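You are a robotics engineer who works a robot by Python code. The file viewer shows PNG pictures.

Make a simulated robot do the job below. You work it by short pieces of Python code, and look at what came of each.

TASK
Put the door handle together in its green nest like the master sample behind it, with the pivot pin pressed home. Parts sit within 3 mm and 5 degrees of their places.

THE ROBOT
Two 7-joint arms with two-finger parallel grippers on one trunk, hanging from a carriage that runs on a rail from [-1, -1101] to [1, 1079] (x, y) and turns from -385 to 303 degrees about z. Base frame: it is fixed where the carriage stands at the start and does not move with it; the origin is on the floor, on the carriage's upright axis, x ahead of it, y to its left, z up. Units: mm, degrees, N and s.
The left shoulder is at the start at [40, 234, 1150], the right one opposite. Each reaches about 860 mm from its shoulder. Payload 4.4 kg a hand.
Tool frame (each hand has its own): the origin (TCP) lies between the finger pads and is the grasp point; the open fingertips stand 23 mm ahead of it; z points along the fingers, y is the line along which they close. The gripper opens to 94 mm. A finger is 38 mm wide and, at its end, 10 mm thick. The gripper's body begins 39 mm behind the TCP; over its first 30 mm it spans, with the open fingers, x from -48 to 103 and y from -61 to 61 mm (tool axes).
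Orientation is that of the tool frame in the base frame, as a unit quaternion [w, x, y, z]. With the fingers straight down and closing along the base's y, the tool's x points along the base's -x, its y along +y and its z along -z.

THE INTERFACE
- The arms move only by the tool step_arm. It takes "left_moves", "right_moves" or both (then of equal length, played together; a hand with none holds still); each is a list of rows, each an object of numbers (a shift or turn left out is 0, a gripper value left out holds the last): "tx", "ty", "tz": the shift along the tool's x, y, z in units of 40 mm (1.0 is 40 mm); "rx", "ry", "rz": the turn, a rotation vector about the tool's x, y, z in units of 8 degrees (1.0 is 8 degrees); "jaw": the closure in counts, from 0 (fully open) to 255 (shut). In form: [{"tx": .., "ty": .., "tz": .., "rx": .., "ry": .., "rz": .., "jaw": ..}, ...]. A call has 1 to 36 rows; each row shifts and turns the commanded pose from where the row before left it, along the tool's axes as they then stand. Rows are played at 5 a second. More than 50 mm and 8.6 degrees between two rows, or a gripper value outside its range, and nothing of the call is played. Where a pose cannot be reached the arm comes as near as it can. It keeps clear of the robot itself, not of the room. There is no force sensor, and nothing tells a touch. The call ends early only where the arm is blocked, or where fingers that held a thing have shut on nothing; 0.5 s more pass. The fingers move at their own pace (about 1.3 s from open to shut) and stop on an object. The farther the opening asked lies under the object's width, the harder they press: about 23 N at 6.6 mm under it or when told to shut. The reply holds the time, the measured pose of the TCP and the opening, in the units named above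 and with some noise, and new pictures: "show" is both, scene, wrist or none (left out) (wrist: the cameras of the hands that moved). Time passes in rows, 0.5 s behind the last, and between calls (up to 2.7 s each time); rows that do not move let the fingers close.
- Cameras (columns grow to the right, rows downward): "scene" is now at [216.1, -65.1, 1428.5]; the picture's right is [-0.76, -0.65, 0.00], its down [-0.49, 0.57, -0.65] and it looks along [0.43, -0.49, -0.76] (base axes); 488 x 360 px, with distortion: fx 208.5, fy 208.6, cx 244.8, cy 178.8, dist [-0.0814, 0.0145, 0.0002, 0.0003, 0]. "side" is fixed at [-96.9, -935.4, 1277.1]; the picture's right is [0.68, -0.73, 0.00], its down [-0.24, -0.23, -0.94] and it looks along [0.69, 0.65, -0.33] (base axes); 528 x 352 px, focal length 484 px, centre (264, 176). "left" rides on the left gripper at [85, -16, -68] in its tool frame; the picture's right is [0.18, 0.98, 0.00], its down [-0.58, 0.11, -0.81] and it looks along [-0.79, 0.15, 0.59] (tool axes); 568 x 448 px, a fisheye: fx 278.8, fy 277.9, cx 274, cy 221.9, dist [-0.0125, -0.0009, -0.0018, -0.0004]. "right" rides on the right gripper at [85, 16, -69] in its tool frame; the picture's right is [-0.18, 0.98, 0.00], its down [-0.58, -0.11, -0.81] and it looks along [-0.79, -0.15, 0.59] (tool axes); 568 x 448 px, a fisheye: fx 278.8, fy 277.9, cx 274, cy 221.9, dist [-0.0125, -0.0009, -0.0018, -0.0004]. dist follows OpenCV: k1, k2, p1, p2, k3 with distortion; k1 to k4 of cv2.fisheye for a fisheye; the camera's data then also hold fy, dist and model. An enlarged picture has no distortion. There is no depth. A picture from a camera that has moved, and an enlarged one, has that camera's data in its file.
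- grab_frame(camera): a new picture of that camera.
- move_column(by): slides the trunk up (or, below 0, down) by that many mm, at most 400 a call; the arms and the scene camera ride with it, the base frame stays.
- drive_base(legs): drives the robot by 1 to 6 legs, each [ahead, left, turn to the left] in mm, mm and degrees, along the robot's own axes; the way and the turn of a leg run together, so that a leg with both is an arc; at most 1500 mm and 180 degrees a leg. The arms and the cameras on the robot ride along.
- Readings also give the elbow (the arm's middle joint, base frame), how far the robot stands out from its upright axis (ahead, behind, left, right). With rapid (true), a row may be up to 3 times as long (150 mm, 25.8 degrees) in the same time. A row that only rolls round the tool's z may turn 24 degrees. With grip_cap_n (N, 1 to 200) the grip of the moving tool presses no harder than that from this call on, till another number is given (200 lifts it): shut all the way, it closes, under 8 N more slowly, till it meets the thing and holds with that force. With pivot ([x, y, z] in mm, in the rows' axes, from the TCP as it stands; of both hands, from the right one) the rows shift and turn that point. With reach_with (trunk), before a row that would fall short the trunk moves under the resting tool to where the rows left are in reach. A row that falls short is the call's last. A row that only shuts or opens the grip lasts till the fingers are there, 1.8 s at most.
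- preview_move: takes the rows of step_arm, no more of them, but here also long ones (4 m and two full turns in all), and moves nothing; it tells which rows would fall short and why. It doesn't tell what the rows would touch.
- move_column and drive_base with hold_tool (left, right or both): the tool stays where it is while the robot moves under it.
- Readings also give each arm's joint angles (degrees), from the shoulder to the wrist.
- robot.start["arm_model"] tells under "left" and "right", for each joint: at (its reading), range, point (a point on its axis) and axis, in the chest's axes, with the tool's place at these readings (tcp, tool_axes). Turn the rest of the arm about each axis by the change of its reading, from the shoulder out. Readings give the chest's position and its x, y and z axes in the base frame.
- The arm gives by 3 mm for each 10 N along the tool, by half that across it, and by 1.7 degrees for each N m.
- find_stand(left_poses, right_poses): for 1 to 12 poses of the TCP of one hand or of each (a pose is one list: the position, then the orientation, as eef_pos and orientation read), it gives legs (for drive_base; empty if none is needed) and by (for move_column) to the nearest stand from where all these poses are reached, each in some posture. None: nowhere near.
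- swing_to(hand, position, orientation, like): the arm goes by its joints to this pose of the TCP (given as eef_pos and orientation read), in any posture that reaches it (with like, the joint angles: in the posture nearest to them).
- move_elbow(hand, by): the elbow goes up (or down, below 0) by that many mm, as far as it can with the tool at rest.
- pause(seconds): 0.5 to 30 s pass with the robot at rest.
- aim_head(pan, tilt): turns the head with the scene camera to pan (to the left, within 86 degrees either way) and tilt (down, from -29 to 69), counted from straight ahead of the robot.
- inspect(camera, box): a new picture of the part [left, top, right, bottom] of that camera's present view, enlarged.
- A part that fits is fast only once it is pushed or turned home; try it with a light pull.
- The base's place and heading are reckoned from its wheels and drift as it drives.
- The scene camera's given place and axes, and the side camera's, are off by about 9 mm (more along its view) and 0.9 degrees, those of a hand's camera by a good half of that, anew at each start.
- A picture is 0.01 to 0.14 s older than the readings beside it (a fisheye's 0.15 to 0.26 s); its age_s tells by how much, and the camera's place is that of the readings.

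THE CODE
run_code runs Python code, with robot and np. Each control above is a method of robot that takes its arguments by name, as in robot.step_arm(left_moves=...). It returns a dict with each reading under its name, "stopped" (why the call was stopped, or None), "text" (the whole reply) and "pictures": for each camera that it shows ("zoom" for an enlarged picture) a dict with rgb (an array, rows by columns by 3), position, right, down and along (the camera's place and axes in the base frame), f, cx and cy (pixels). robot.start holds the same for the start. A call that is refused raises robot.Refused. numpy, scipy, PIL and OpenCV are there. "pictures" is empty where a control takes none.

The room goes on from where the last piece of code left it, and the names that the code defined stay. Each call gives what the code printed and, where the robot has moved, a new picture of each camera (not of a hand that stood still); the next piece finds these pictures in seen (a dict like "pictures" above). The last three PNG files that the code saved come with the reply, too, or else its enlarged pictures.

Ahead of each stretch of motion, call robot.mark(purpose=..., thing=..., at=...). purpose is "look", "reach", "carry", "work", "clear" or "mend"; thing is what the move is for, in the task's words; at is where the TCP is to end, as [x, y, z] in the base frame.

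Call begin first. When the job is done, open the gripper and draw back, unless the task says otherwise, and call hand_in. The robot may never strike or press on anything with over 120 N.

Request:
begin()

```text
The code runs in /workdir/runs/start0.
time_s: 0.0
left_eef_pos: [441.4, -82.6, 1125.6]
left_orientation: [0.0, 0.0, 1.0, 0.0]
left_finger_gap: 94.2
left_joint angles: [88.0, 1.1, -64.9, 92.7, 89.1, -115.2, 91.0]
left_elbow: [414.9, 211.5, 1151.6]
right_eef_pos: [298.6, -390.8, 1147.6]
right_orientation: [0.0, -0.001, 1.0, -0.001]
right_finger_gap: 93.8
right_joint angles: [15.8, 115.2, 1.6, 132.6, 120.1, -86.6, 38.4]
right_elbow: [28.1, -570.7, 1312.5]
trunk travel left (down, up): [-287.0, 483.0]
robot x, y, heading: [2.1, 2.6, -0.0]
stands out: [497.0, 94.0, 303.0, 657.0]
chest position: [-0.3, -0.1, 1150.3]
chest axes: [[1.0, 0.0, 0.0], [0.0, 1.0, 0.0], [0.0, 0.0, 1.0]]
head pan, tilt: [-49.3, 49.3]
at 0 s; pictures: scene, right, left, side
```

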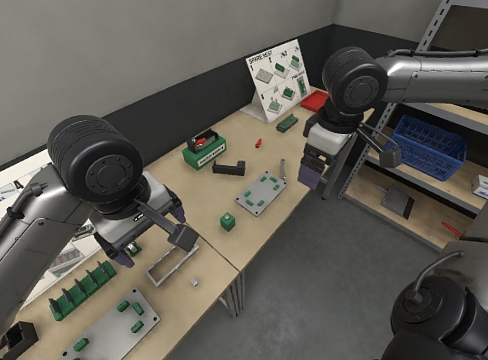

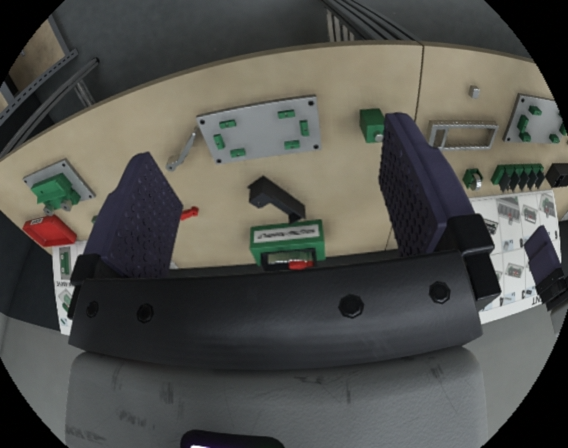

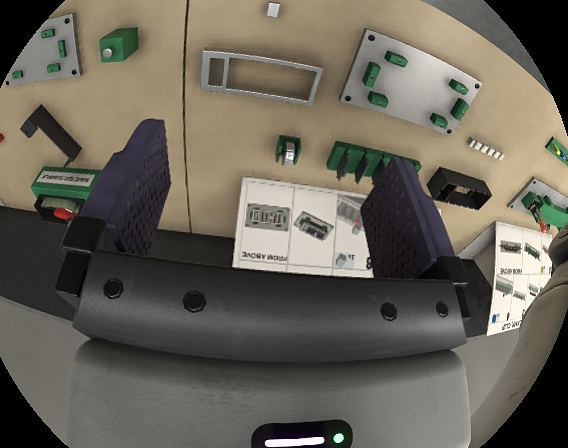

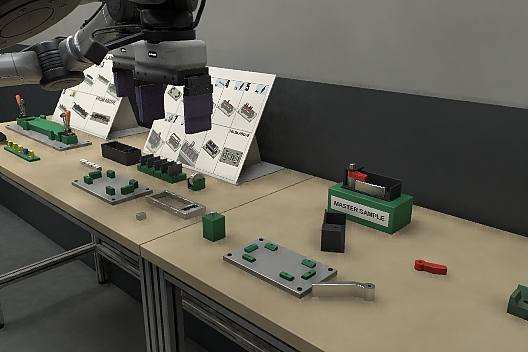

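```python
print(robot.start.keys())
print(robot.start['arm_model'])
for k,p in robot.start['pictures'].items():
    print(k,{a:b for a,b in p.items() if a!='rgb'})
r1=robot.inspect(camera='side',box=[320,150,420,240])
r2=robot.inspect(camera='side',box=[190,195,390,320])
r3=robot.inspect(camera='scene',box=[170,115,310,240])
```

```text
dict_keys(['stopped', 'text', 'time_s', 'left_eef_pos', 'left_orientation', 'left_finger_gap', 'left_joint angles', 'left_elbow', 'right_eef_pos', 'right_orientation', 'right_finger_gap', 'right_joint angles', 'right_elbow', 'trunk travel left (down, up)', 'robot x, y, heading', 'stands out', 'chest position', 'chest axes', 'head pan, tilt', 'pictures', 'arm_model'])
{'left': {'at': [88.01, 1.06, -64.86, 92.74, 89.1, -115.17, 91.04], 'range': [[-66.0, 170.0], [-23.0, 147.0], [-147.0, 147.0], [2.0, 144.0], [-164.0, 164.0], [-115.0, 115.0], [-172.0, 172.0]], 'point': [[40.0, 161.4, 0.0], [40.0, 234.4, 0.0], [152.3, 236.4, -3.9], [415.2, 213.0, 0.3], [444.7, 118.0, 44.1], [441.1, -82.3, 138.3], [441.1, -82.3, 83.3]], 'axis': [[0.0, -1.0, 0.0], [0.0346, 0.0, 0.9994], [-0.9992, -0.0185, 0.0346], [-0.0235, -0.4248, -0.905], [0.0163, 0.905, -0.4252], [-0.9998, 0.0181, 0.0001], [0.0001, -0.0001, 1.0]], 'slides': [False, False, False, False, False, False, False], 'tcp': [441.1, -82.3, -23.7], 'tool_axes': [[-1.0, 0.0, 0.0001], [0.0, 1.0, 0.0001], [-0.0001, 0.0001, -1.0]]}, 'right': {'at': [15.78, 115.19, 1.61, 132.61, 120.13, -86.64, 38.4], 'range': [[-66.0, 170.0], [-23.0, 147.0], [-147.0, 147.0], [2.0, 144.0], [-164.0, 164.0], [-115.0, 115.0], [-172.0, 172.0]], 'point': [[40.0, -161.4, 0.0], [40.0, -234.3, 0.0], [27.0, -336.0, 46.0], [26.5, -572.9, 162.7], [125.5, -528.7, 172.2], [298.4, -391.2, 159.1], [298.4, -391.2, 104.1]], 'axis': [[0.0, -1.0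, 0.0], [-0.9623, 0.0, -0.2719], [-0.1157, -0.9049, 0.4096], [-0.2729, 0.4255, 0.8629], [0.7812, 0.6214, -0.0593], [0.6225, -0.7826, 0.001], [0.0001, -0.0012, -1.0]], 'slides': [False, False, False, False, False, False, False], 'tcp': [298.4, -391.4, -2.9], 'tool_axes': [[-1.0, -0.0018, -0.0001], [-0.0018, 1.0, -0.0012], [0.0001, -0.0012, -1.0]]}}
scene {'position': array([ 216.1,  -65.1, 1428.5]), 'right': array([-0.7577, -0.6527,  0.    ]), 'down': array([-0.495 ,  0.5747, -0.6517]), 'along': array([ 0.4253, -0.4937, -0.7585]), 'f': 208.5, 'cx': 244.8, 'cy': 178.8, 'fy': 208.6, 'dist': array([-0.0814,  0.0145,  0.0002,  0.0003,  0.    ]), 'model': 'radial', 'age_s': 0.012}
right {'position': array([ 211.7, -375.4, 1214.9]), 'right': array([ 0.1816,  0.9833, -0.0013]), 'down': array([ 0.5817, -0.1064,  0.8064]), 'along': array([ 0.7928, -0.1472, -0.5914]), 'f': 278.8, 'cx': 274.0, 'cy': 221.9, 'fy': 277.9, 'dist': array([-0.0125, -0.0009, -0.0018, -0.0004]), 'model': 'fisheye', 'age_s': 0.18}
left {'position': array([ 354.7,  -98.3, 1196.3]), 'right': array([-1.837e-01,  9.830e-01, -2.000e-04]), 'down': array([0.5808, 0.1087, 0.8067]), 'along': array([ 0.793 ,  0.1481, -0.5909]), 'f': 278.8, 'cx': 274.0, 'cy': 221.9, 'fy': 277.9, 'dist': array([-0.0125, -0.0009, -0.0018, -0.0004]), 'model': 'fisheye', 'age_s': 0.238}
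side {'position': array([ -96.9, -935.4, 1277.1]), 'right': array([ 0.6847, -0.7289,  0.    ]), 'down': array([-0.2439, -0.2291, -0.9423]), 'along': array([ 0.6868,  0.6452, -0.3346]), 'f': 483.6, 'cx': 264.0, 'cy': 176.0, 'age_s': 0.028}
at 0 s; pictures: 002_zoom.png, 003_zoom.png, 004_zoom.png
```

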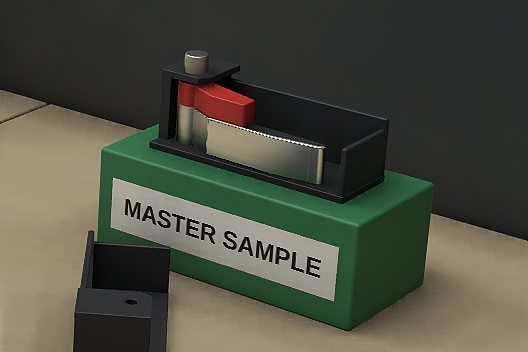

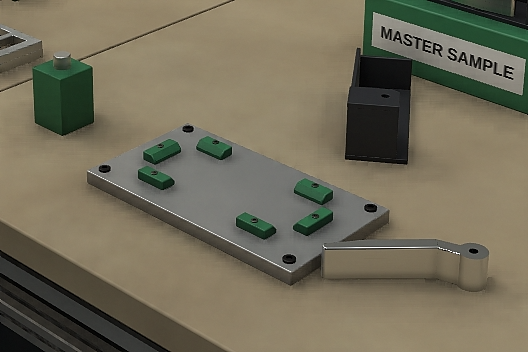

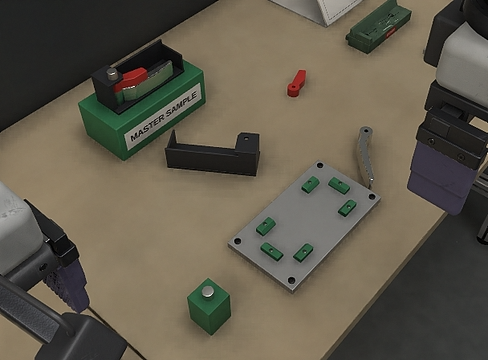

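```python
from PIL import Image
import cv2
def zoom(cam,box,name=None,scale=2):
    r=robot.inspect(camera=cam,box=box)
    p=r['pictures']['zoom']
    if name:
        im=Image.fromarray(p['rgb']); im=im.resize((im.width*scale,im.height*scale),Image.LANCZOS); im.save(name)
    return p
zm_side=zoom('side',[338,155,408,205],'a.png')
zm_scene=zoom('scene',[186,122,230,158],'b.png')
zm_r=zoom('right',[243,210,333,280],'c.png')
for p in (zm_side,zm_scene,zm_r): print({a:b for a,b in p.items() if a!='rgb'},p['rgb'].shape)
```

```text
{'position': array([ -96.9, -935.4, 1277.1]), 'right': array([ 0.6847, -0.7289,  0.    ]), 'down': array([-0.2439, -0.2291, -0.9423]), 'along': array([ 0.6868,  0.6452, -0.3346]), 'f': 3404.2, 'cx': -503.4, 'cy': 147.8, 'age_s': 0.028} (352, 528, 3)
{'position': array([ 216.1,  -65.1, 1428.5]), 'right': array([-0.7577, -0.6527,  0.    ]), 'down': array([-0.495 ,  0.5747, -0.6517]), 'along': array([ 0.4253, -0.4937, -0.7585]), 'f': 2043.5, 'cx': 608.4, 'cy': 563.9, 'age_s': 0.012} (360, 488, 3)
{'position': array([ 211.7, -375.4, 1214.9]), 'right': array([ 0.1816,  0.9833, -0.0013]), 'down': array([ 0.5817, -0.1064,  0.8064]), 'along': array([ 0.7928, -0.1472, -0.5914]), 'f': 1712.7, 'cx': 194.0, 'cy': 136.3, 'age_s': 0.18} (568, 568, 3)
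at 0 s; pictures: a.png, b.png, c.png
```

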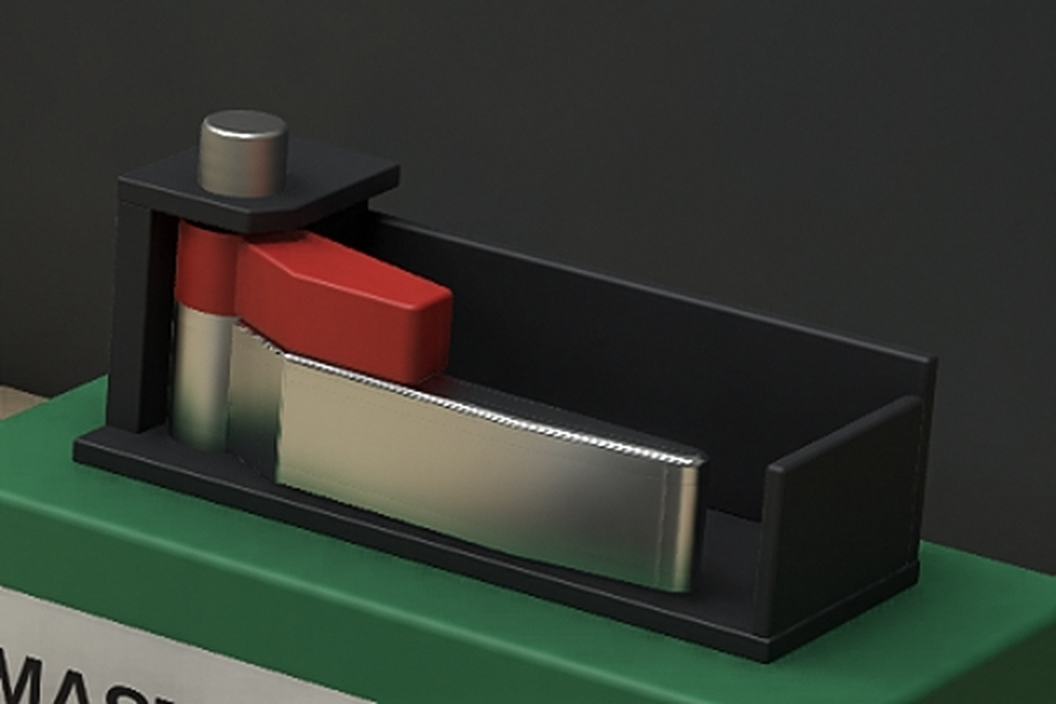

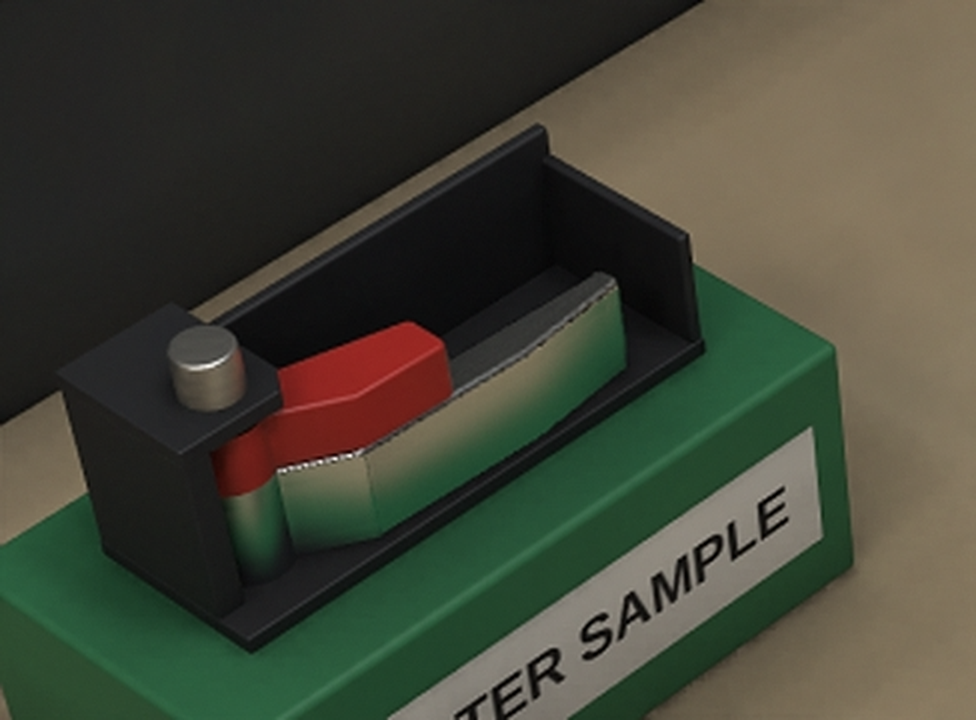

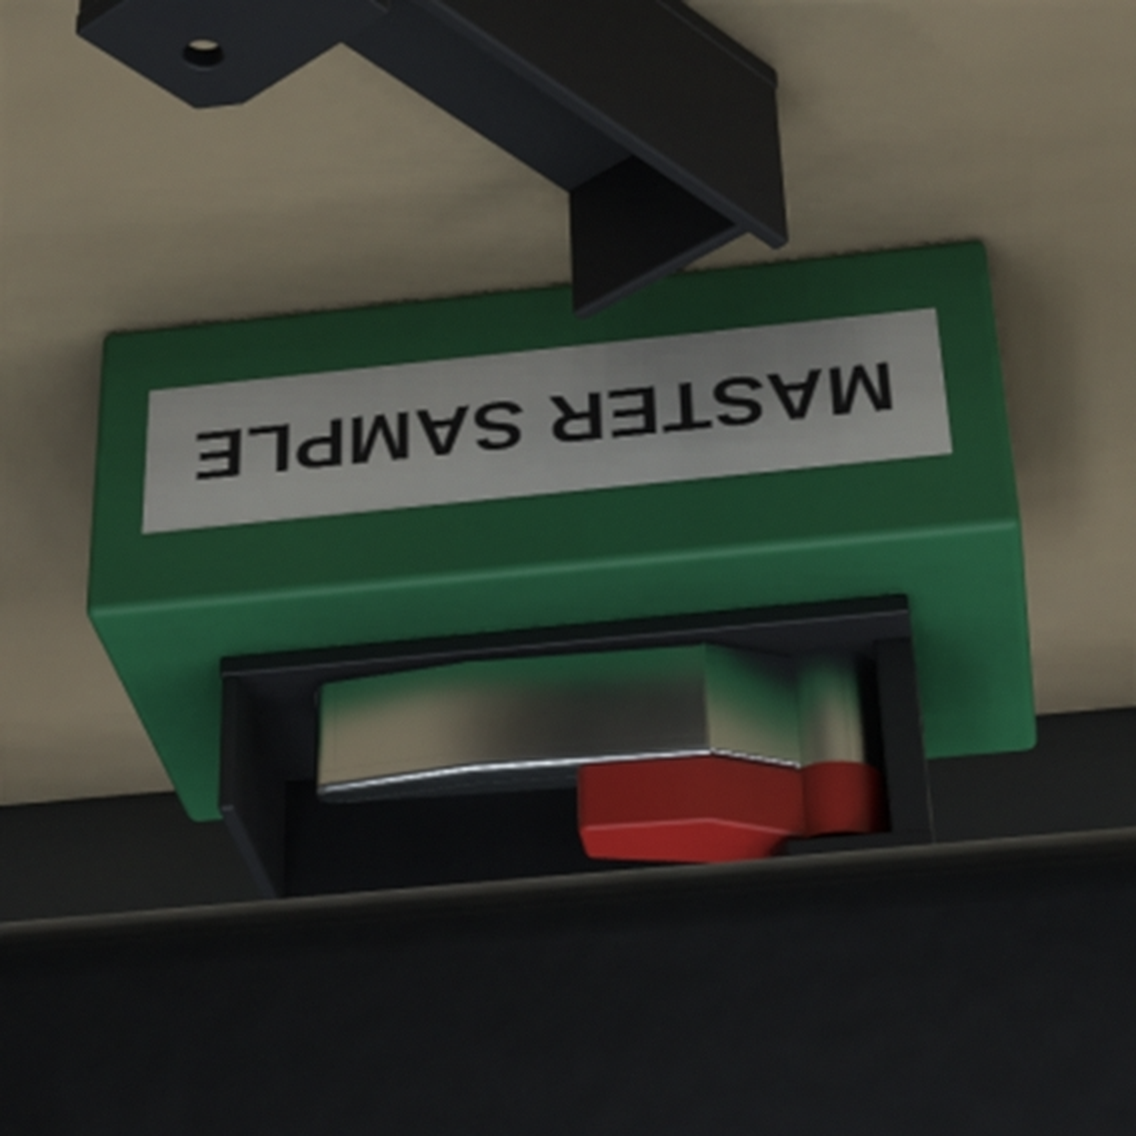

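```python
zh_r=zoom('right',[240,165,315,240],'a.png')
zn_r=zoom('right',[190,65,330,205],'b.png')
zl_r=zoom('right',[150,115,220,185],'c.png')
```

```text
at 0 s; pictures: a.png, b.png, c.png
```

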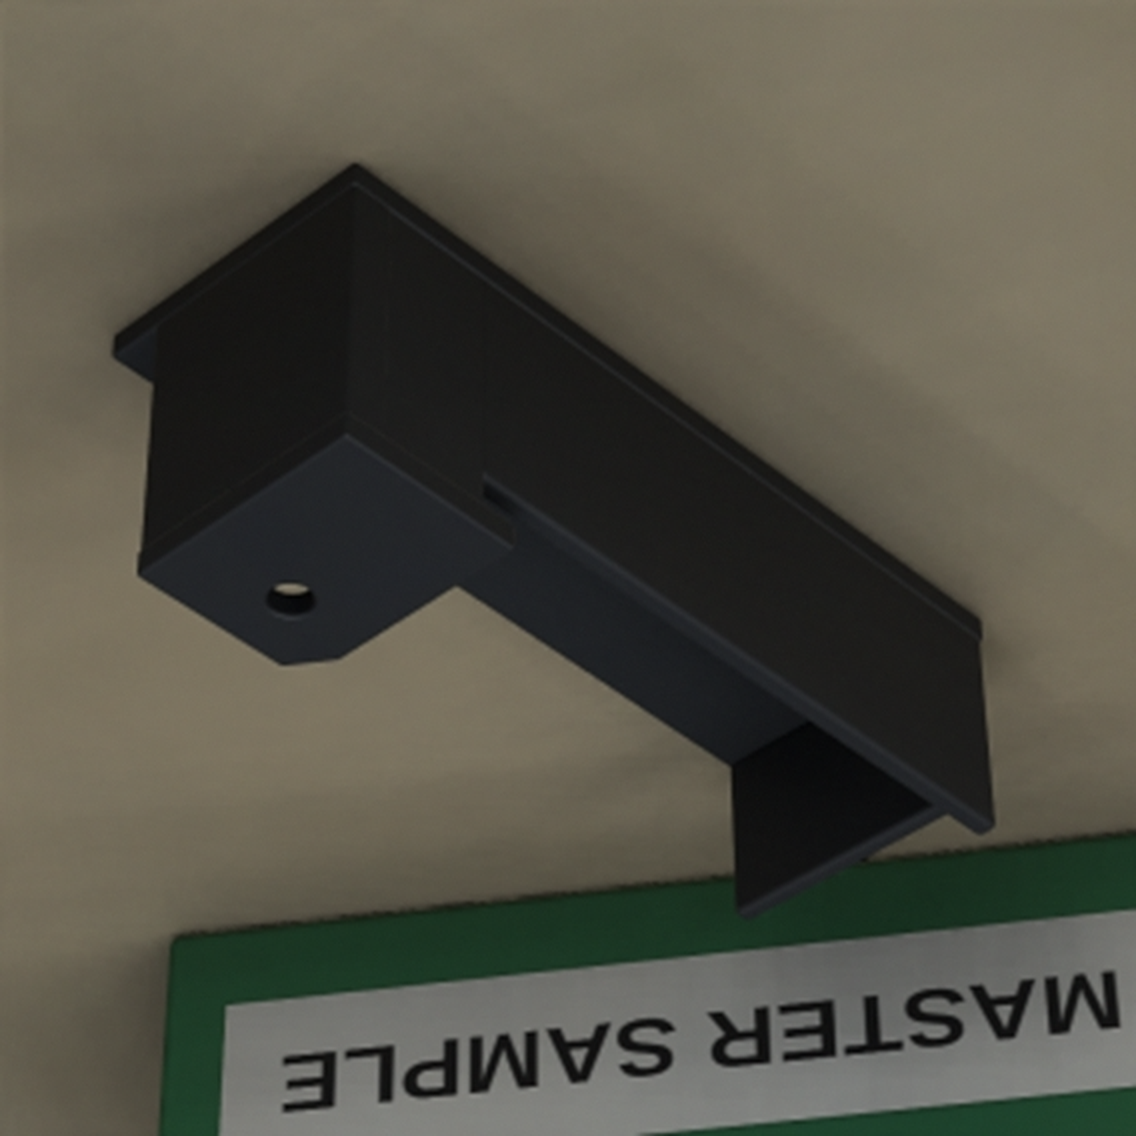

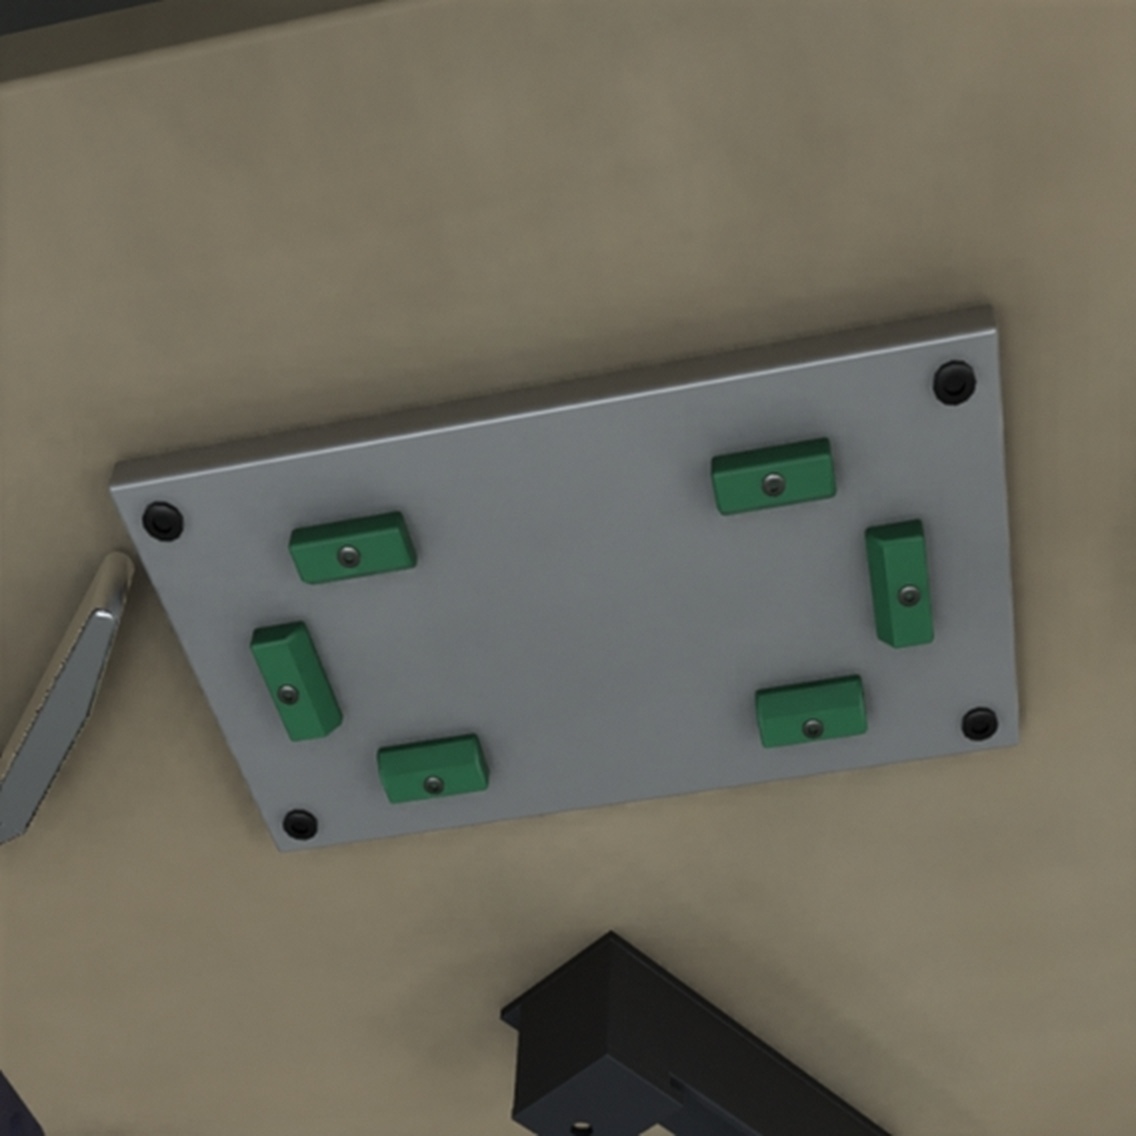

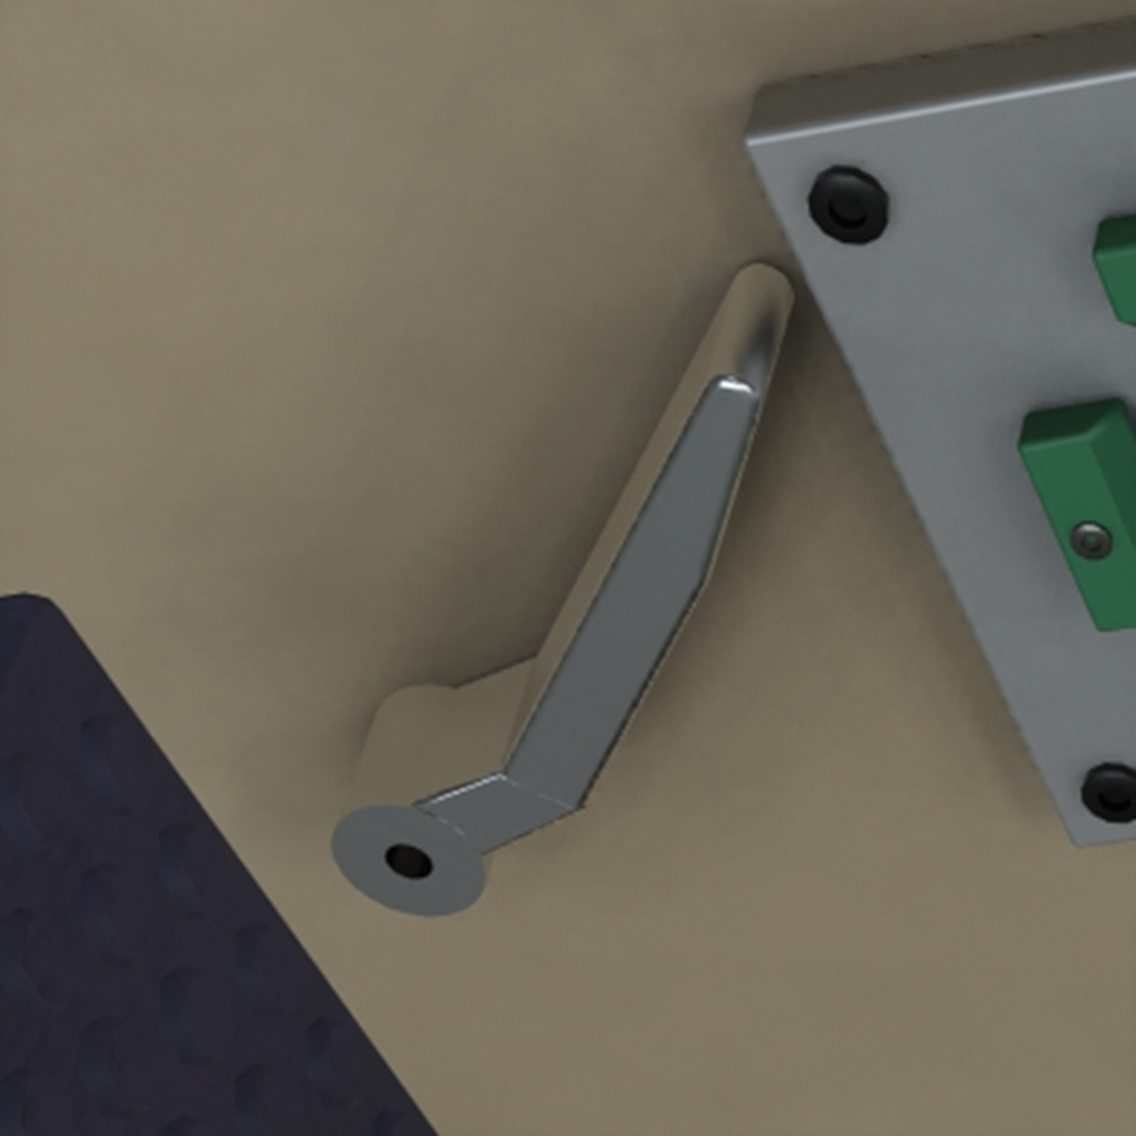

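```python
zh_s=zoom('side',[295,205,370,255],'a.png')
zn_s=zoom('side',[215,225,345,310],'b.png')
zl_s=zoom('side',[305,265,385,315],'c.png')
```

```text
at 0 s; pictures: a.png, b.png, c.png
```

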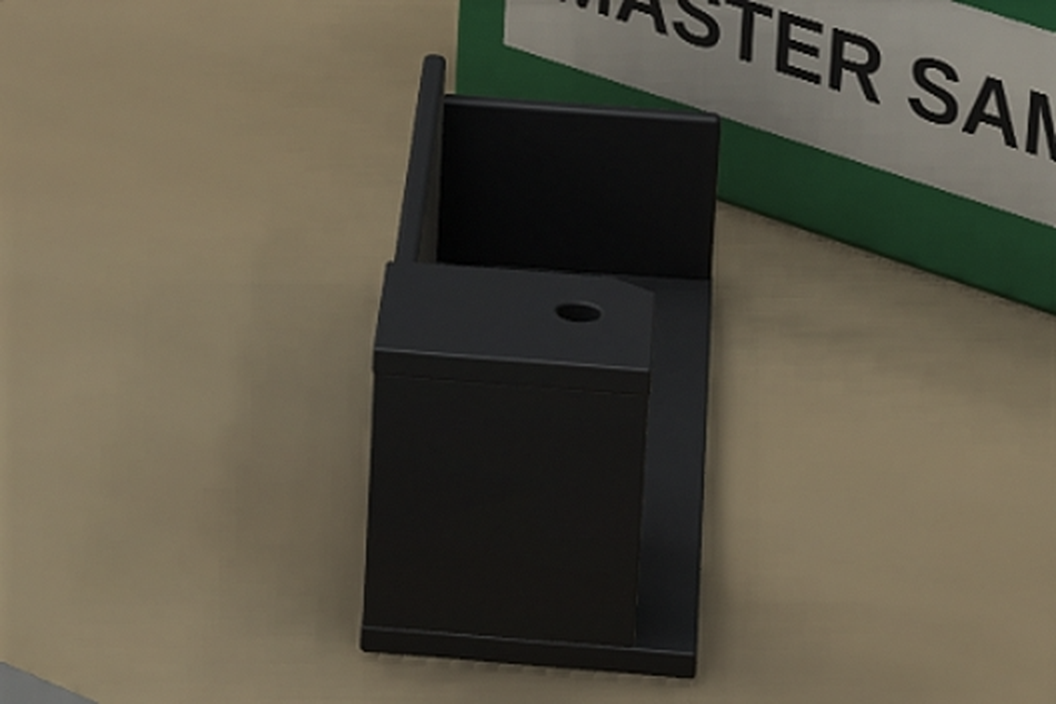

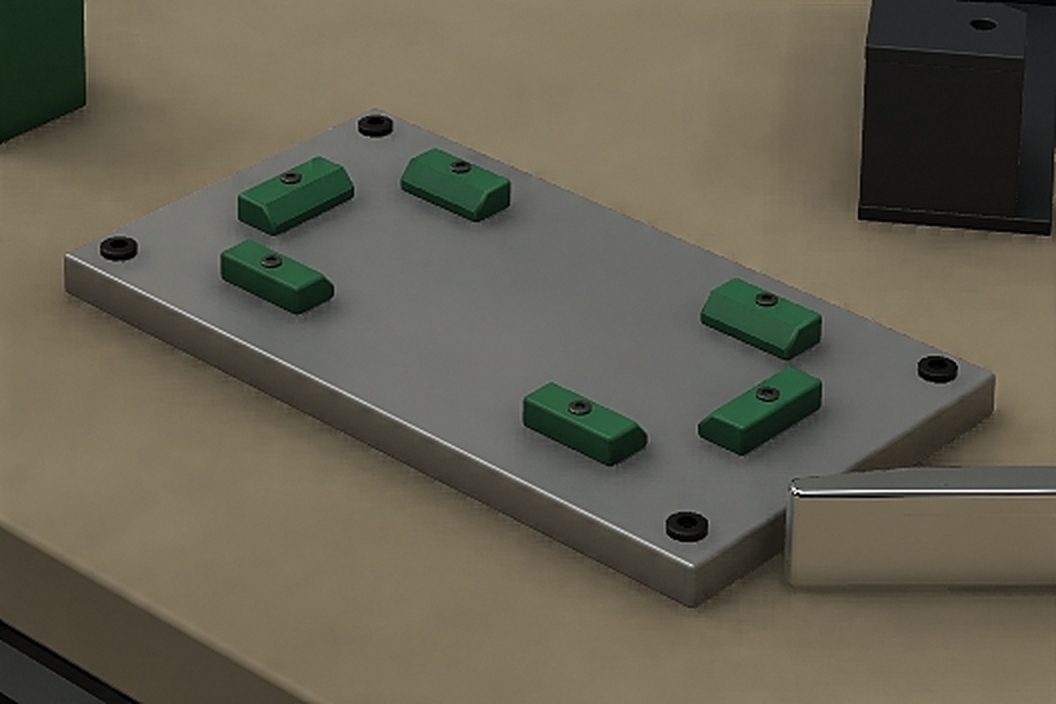

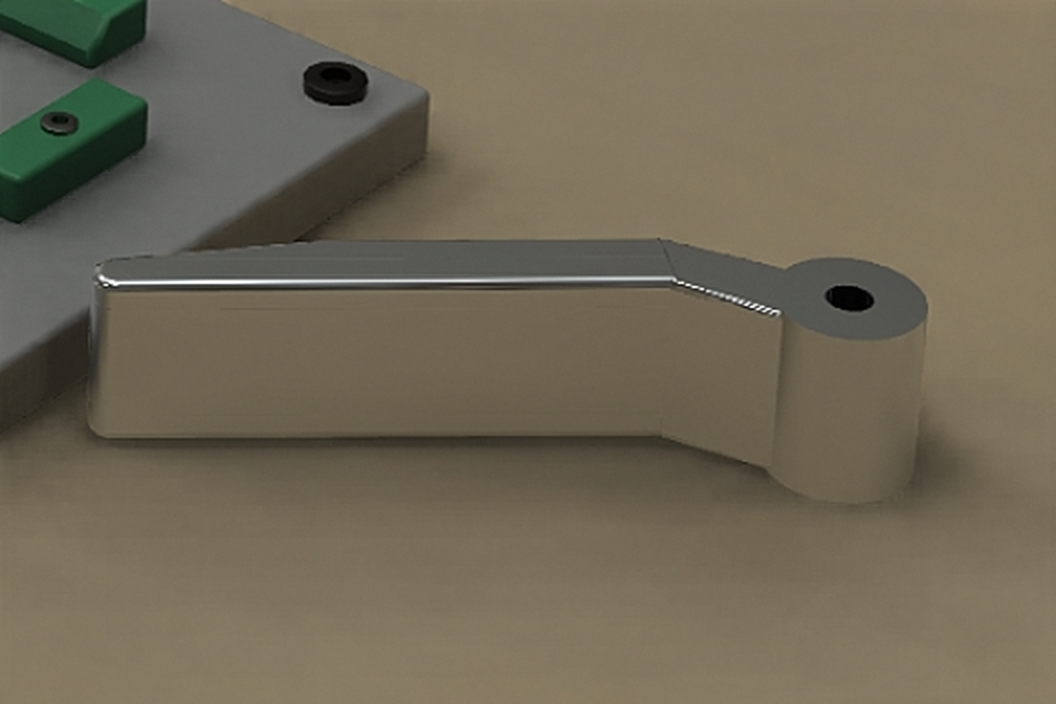

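```python
zh_c=zoom('scene',[205,150,253,186],'a.png')
zn_c=zoom('scene',[225,165,297,220],'b.png')
zl_c=zoom('scene',[258,152,306,188],'c.png')
```

```text
at 0 s; pictures: a.png, b.png, c.png
```

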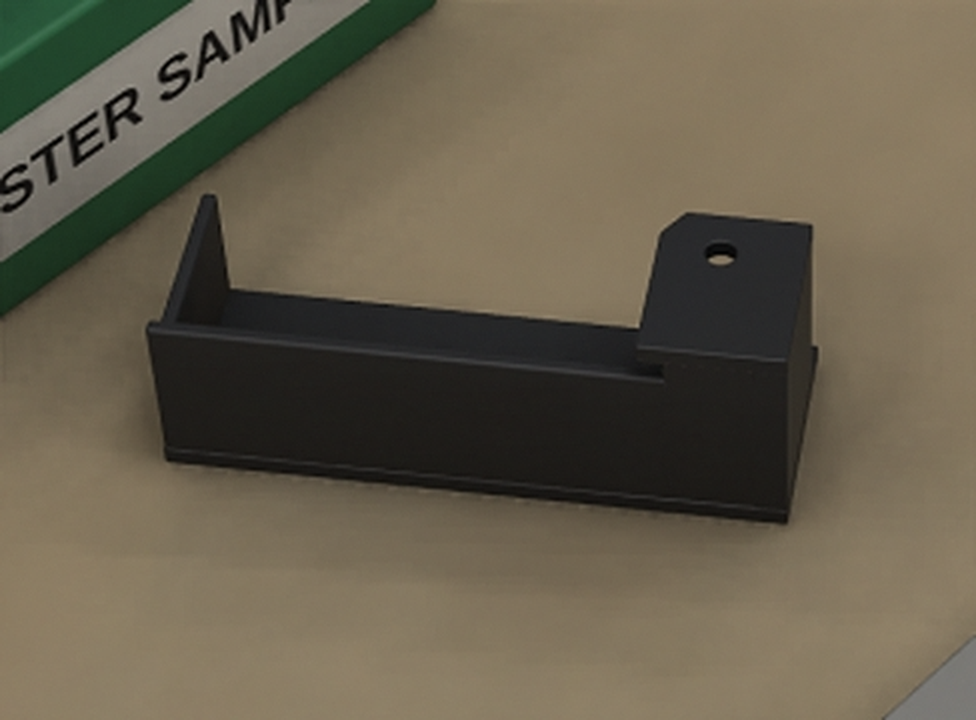

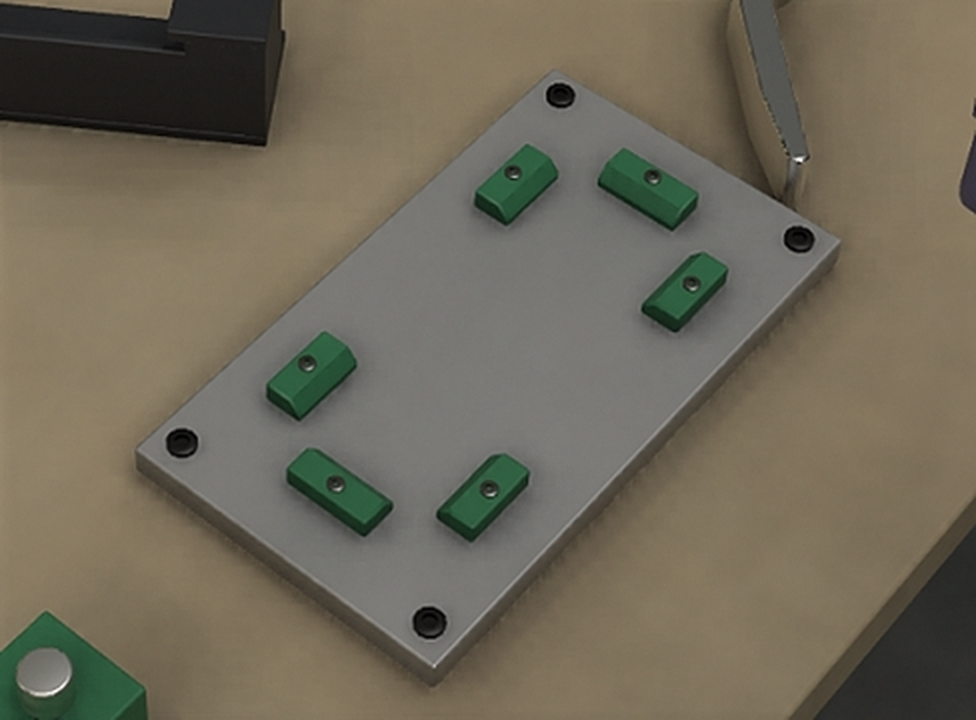

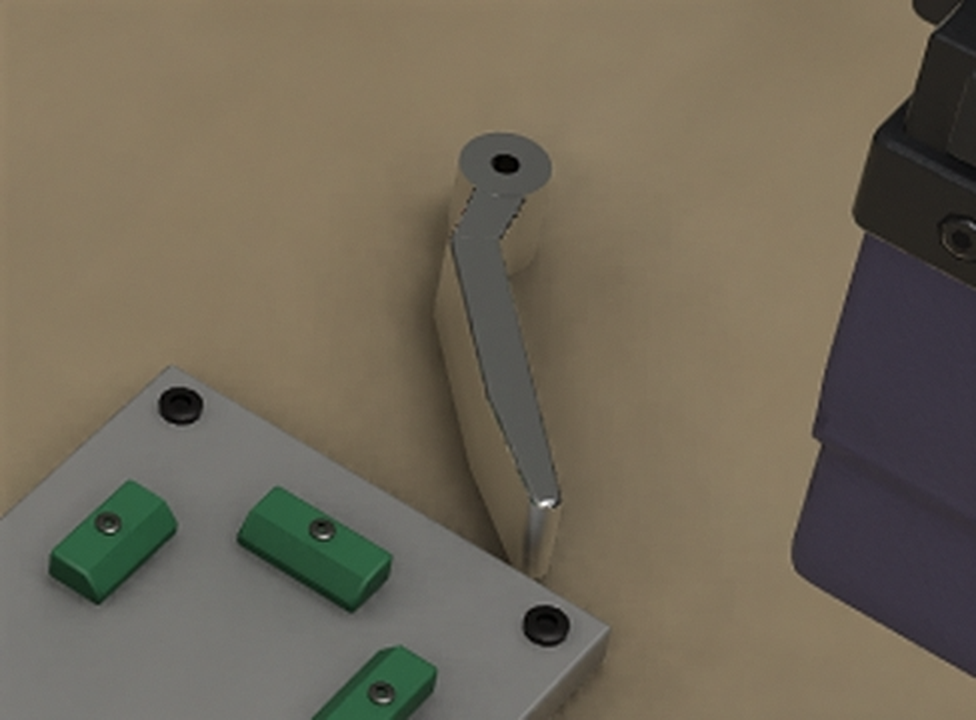

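```python
zr_s=zoom('side',[400,245,465,289],'a.png')
zr_c=zoom('scene',[240,130,280,160],'b.png')
zr_r=zoom('right',[165,190,215,240],'c.png')
```

```text
at 0 s; pictures: a.png, b.png, c.png
```

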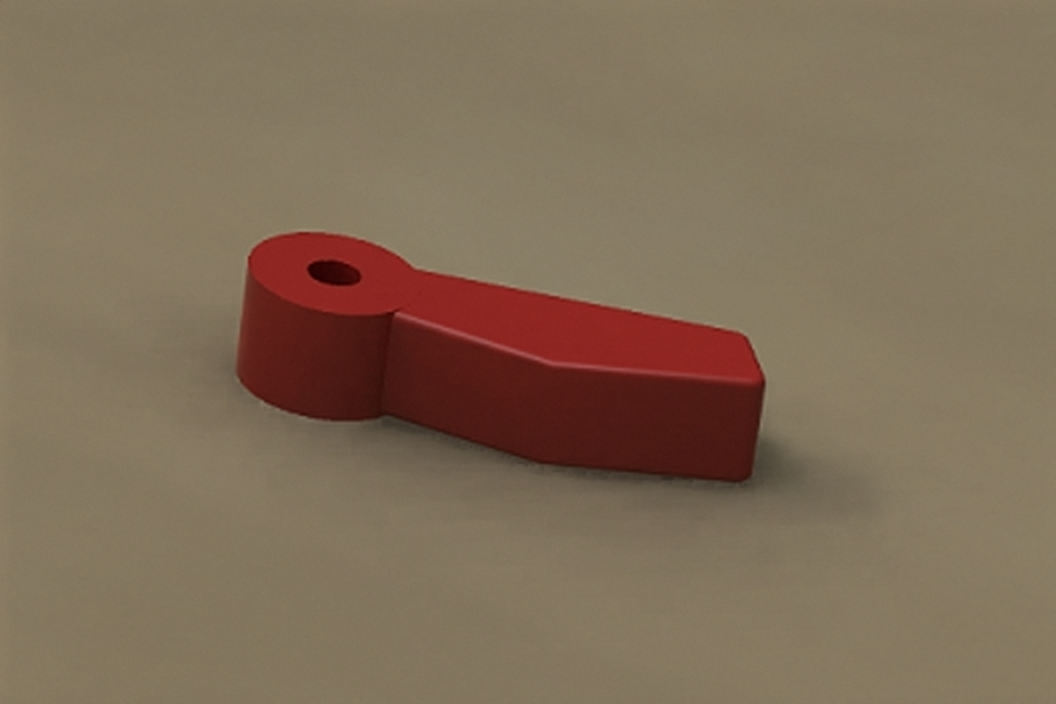

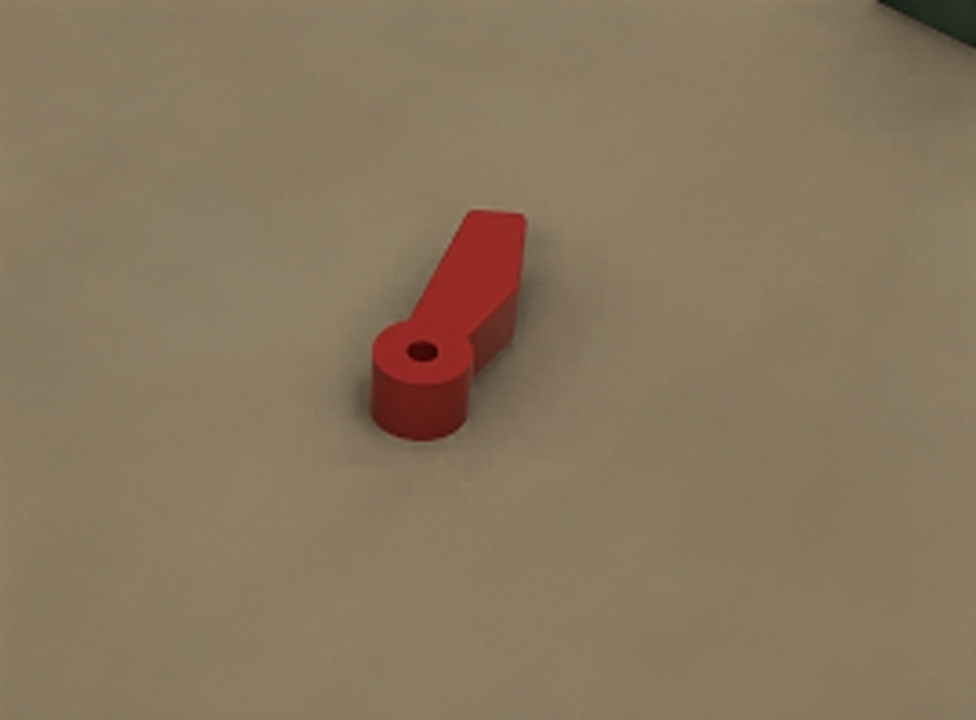

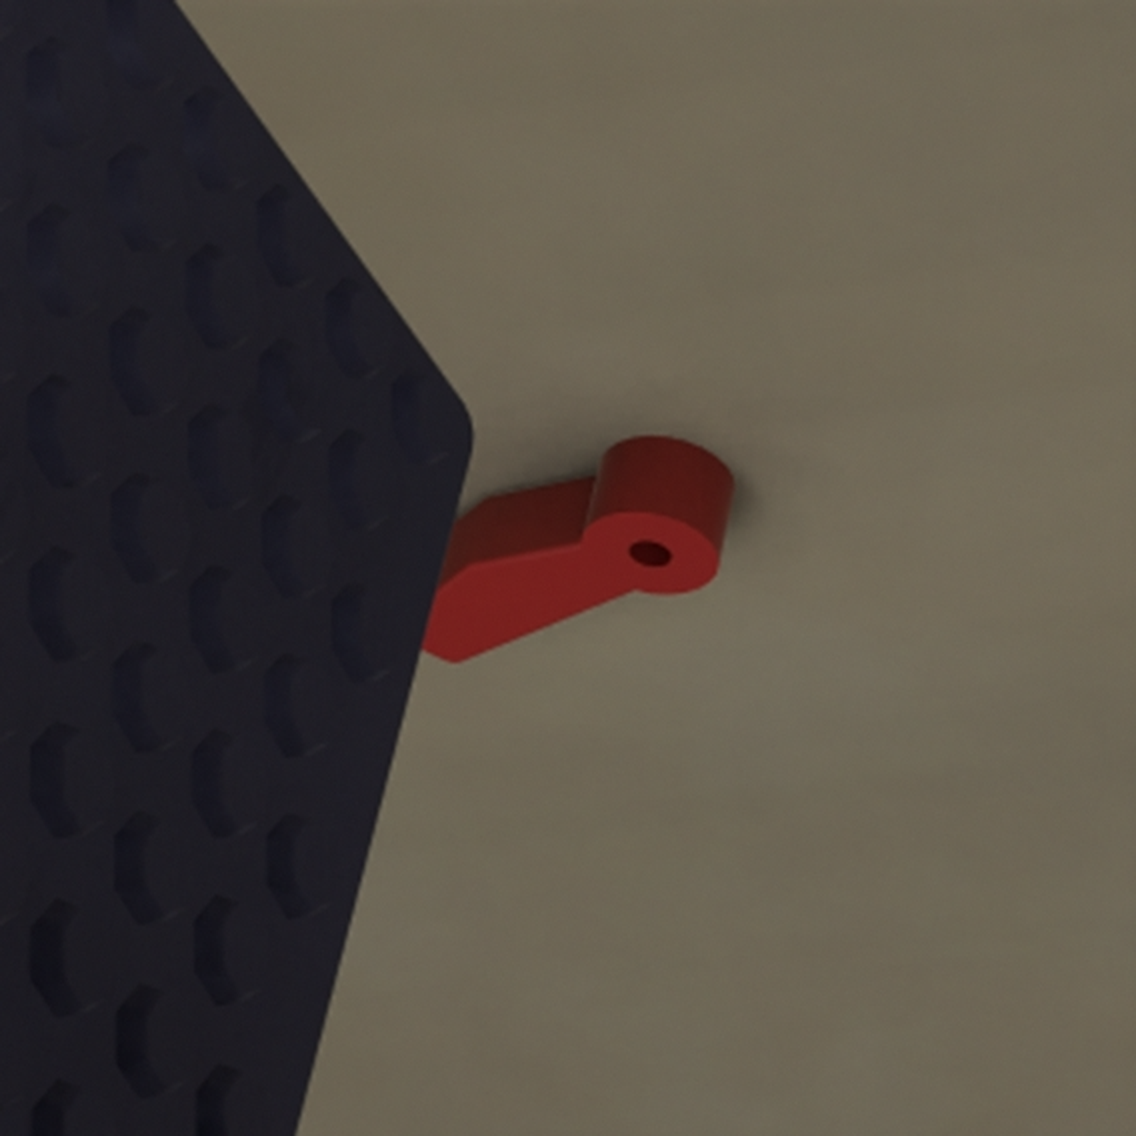

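```python
zp_s=zoom('side',[182,203,247,247],'a.png')
zp_c=zoom('scene',[208,206,248,236],'b.png')
zp_l=zoom('left',[90,15,150,75],'c.png')
```

```text
at 0 s; pictures: a.png, b.png, c.png
```

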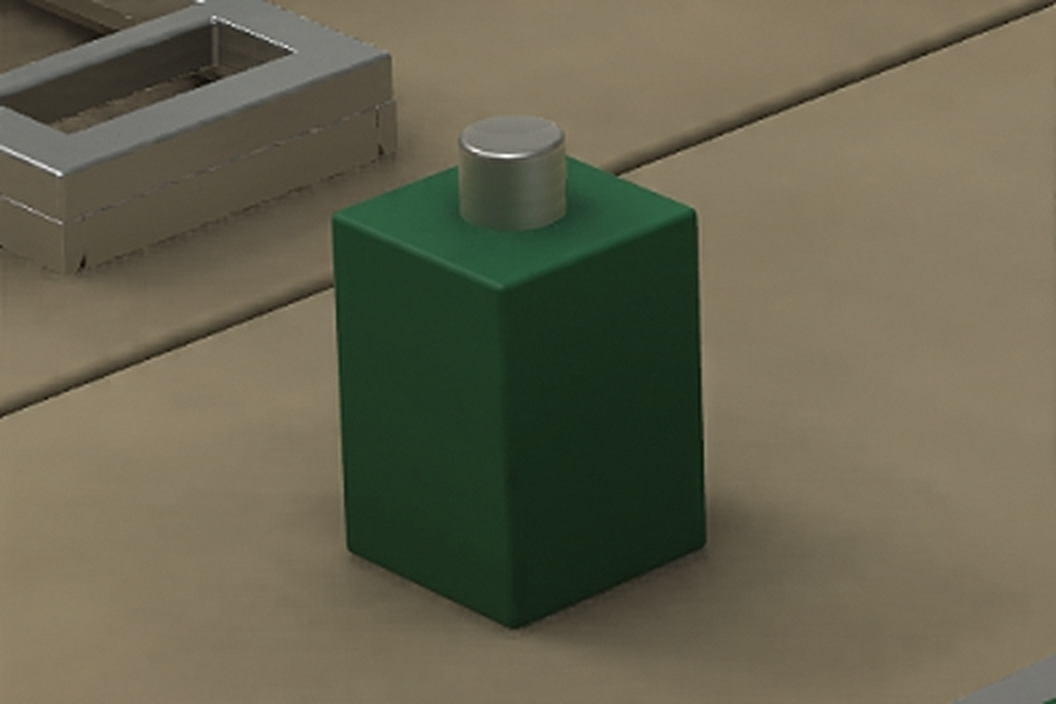

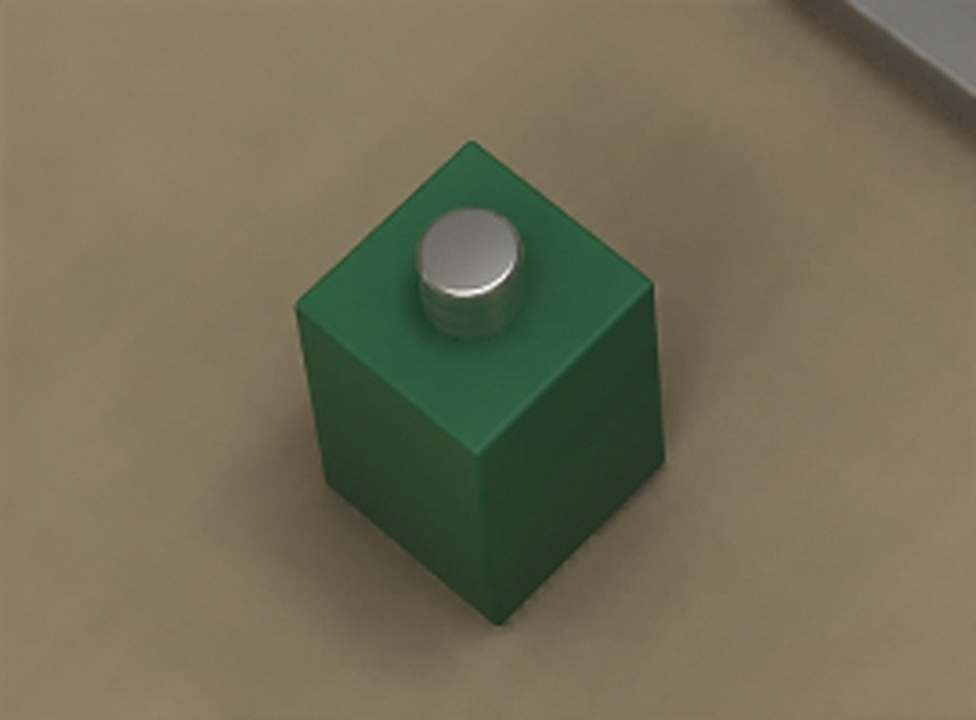

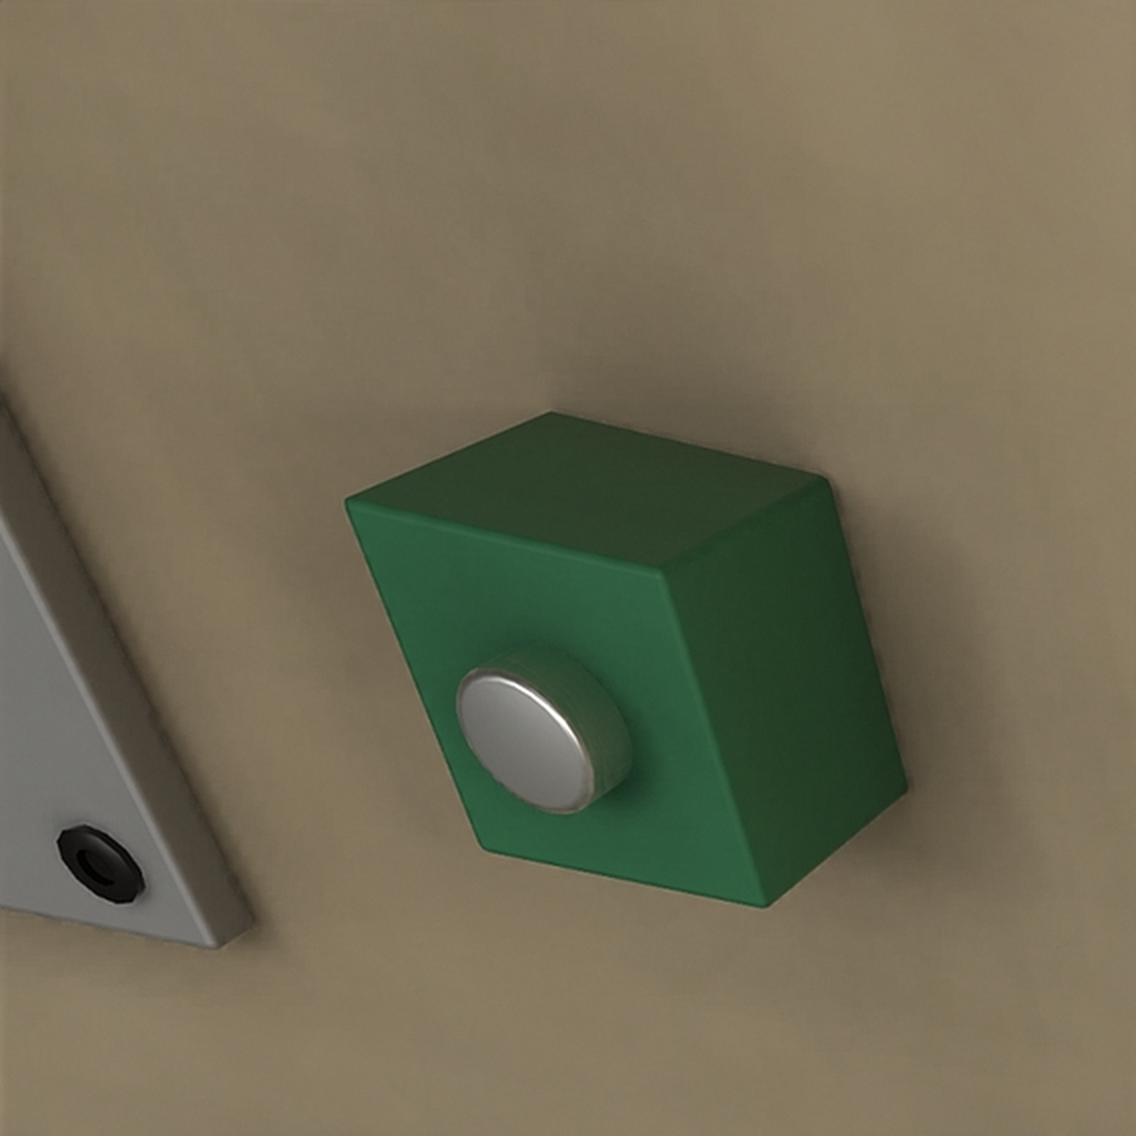

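```python
zn_l=zoom('left',[0,5,90,95],'a.png')
zh_l=zoom('left',[10,95,90,175],'b.png')
zm_l=zoom('left',[25,160,100,235],'c.png')
```

```text
at 0 s; pictures: a.png, b.png, c.png
```

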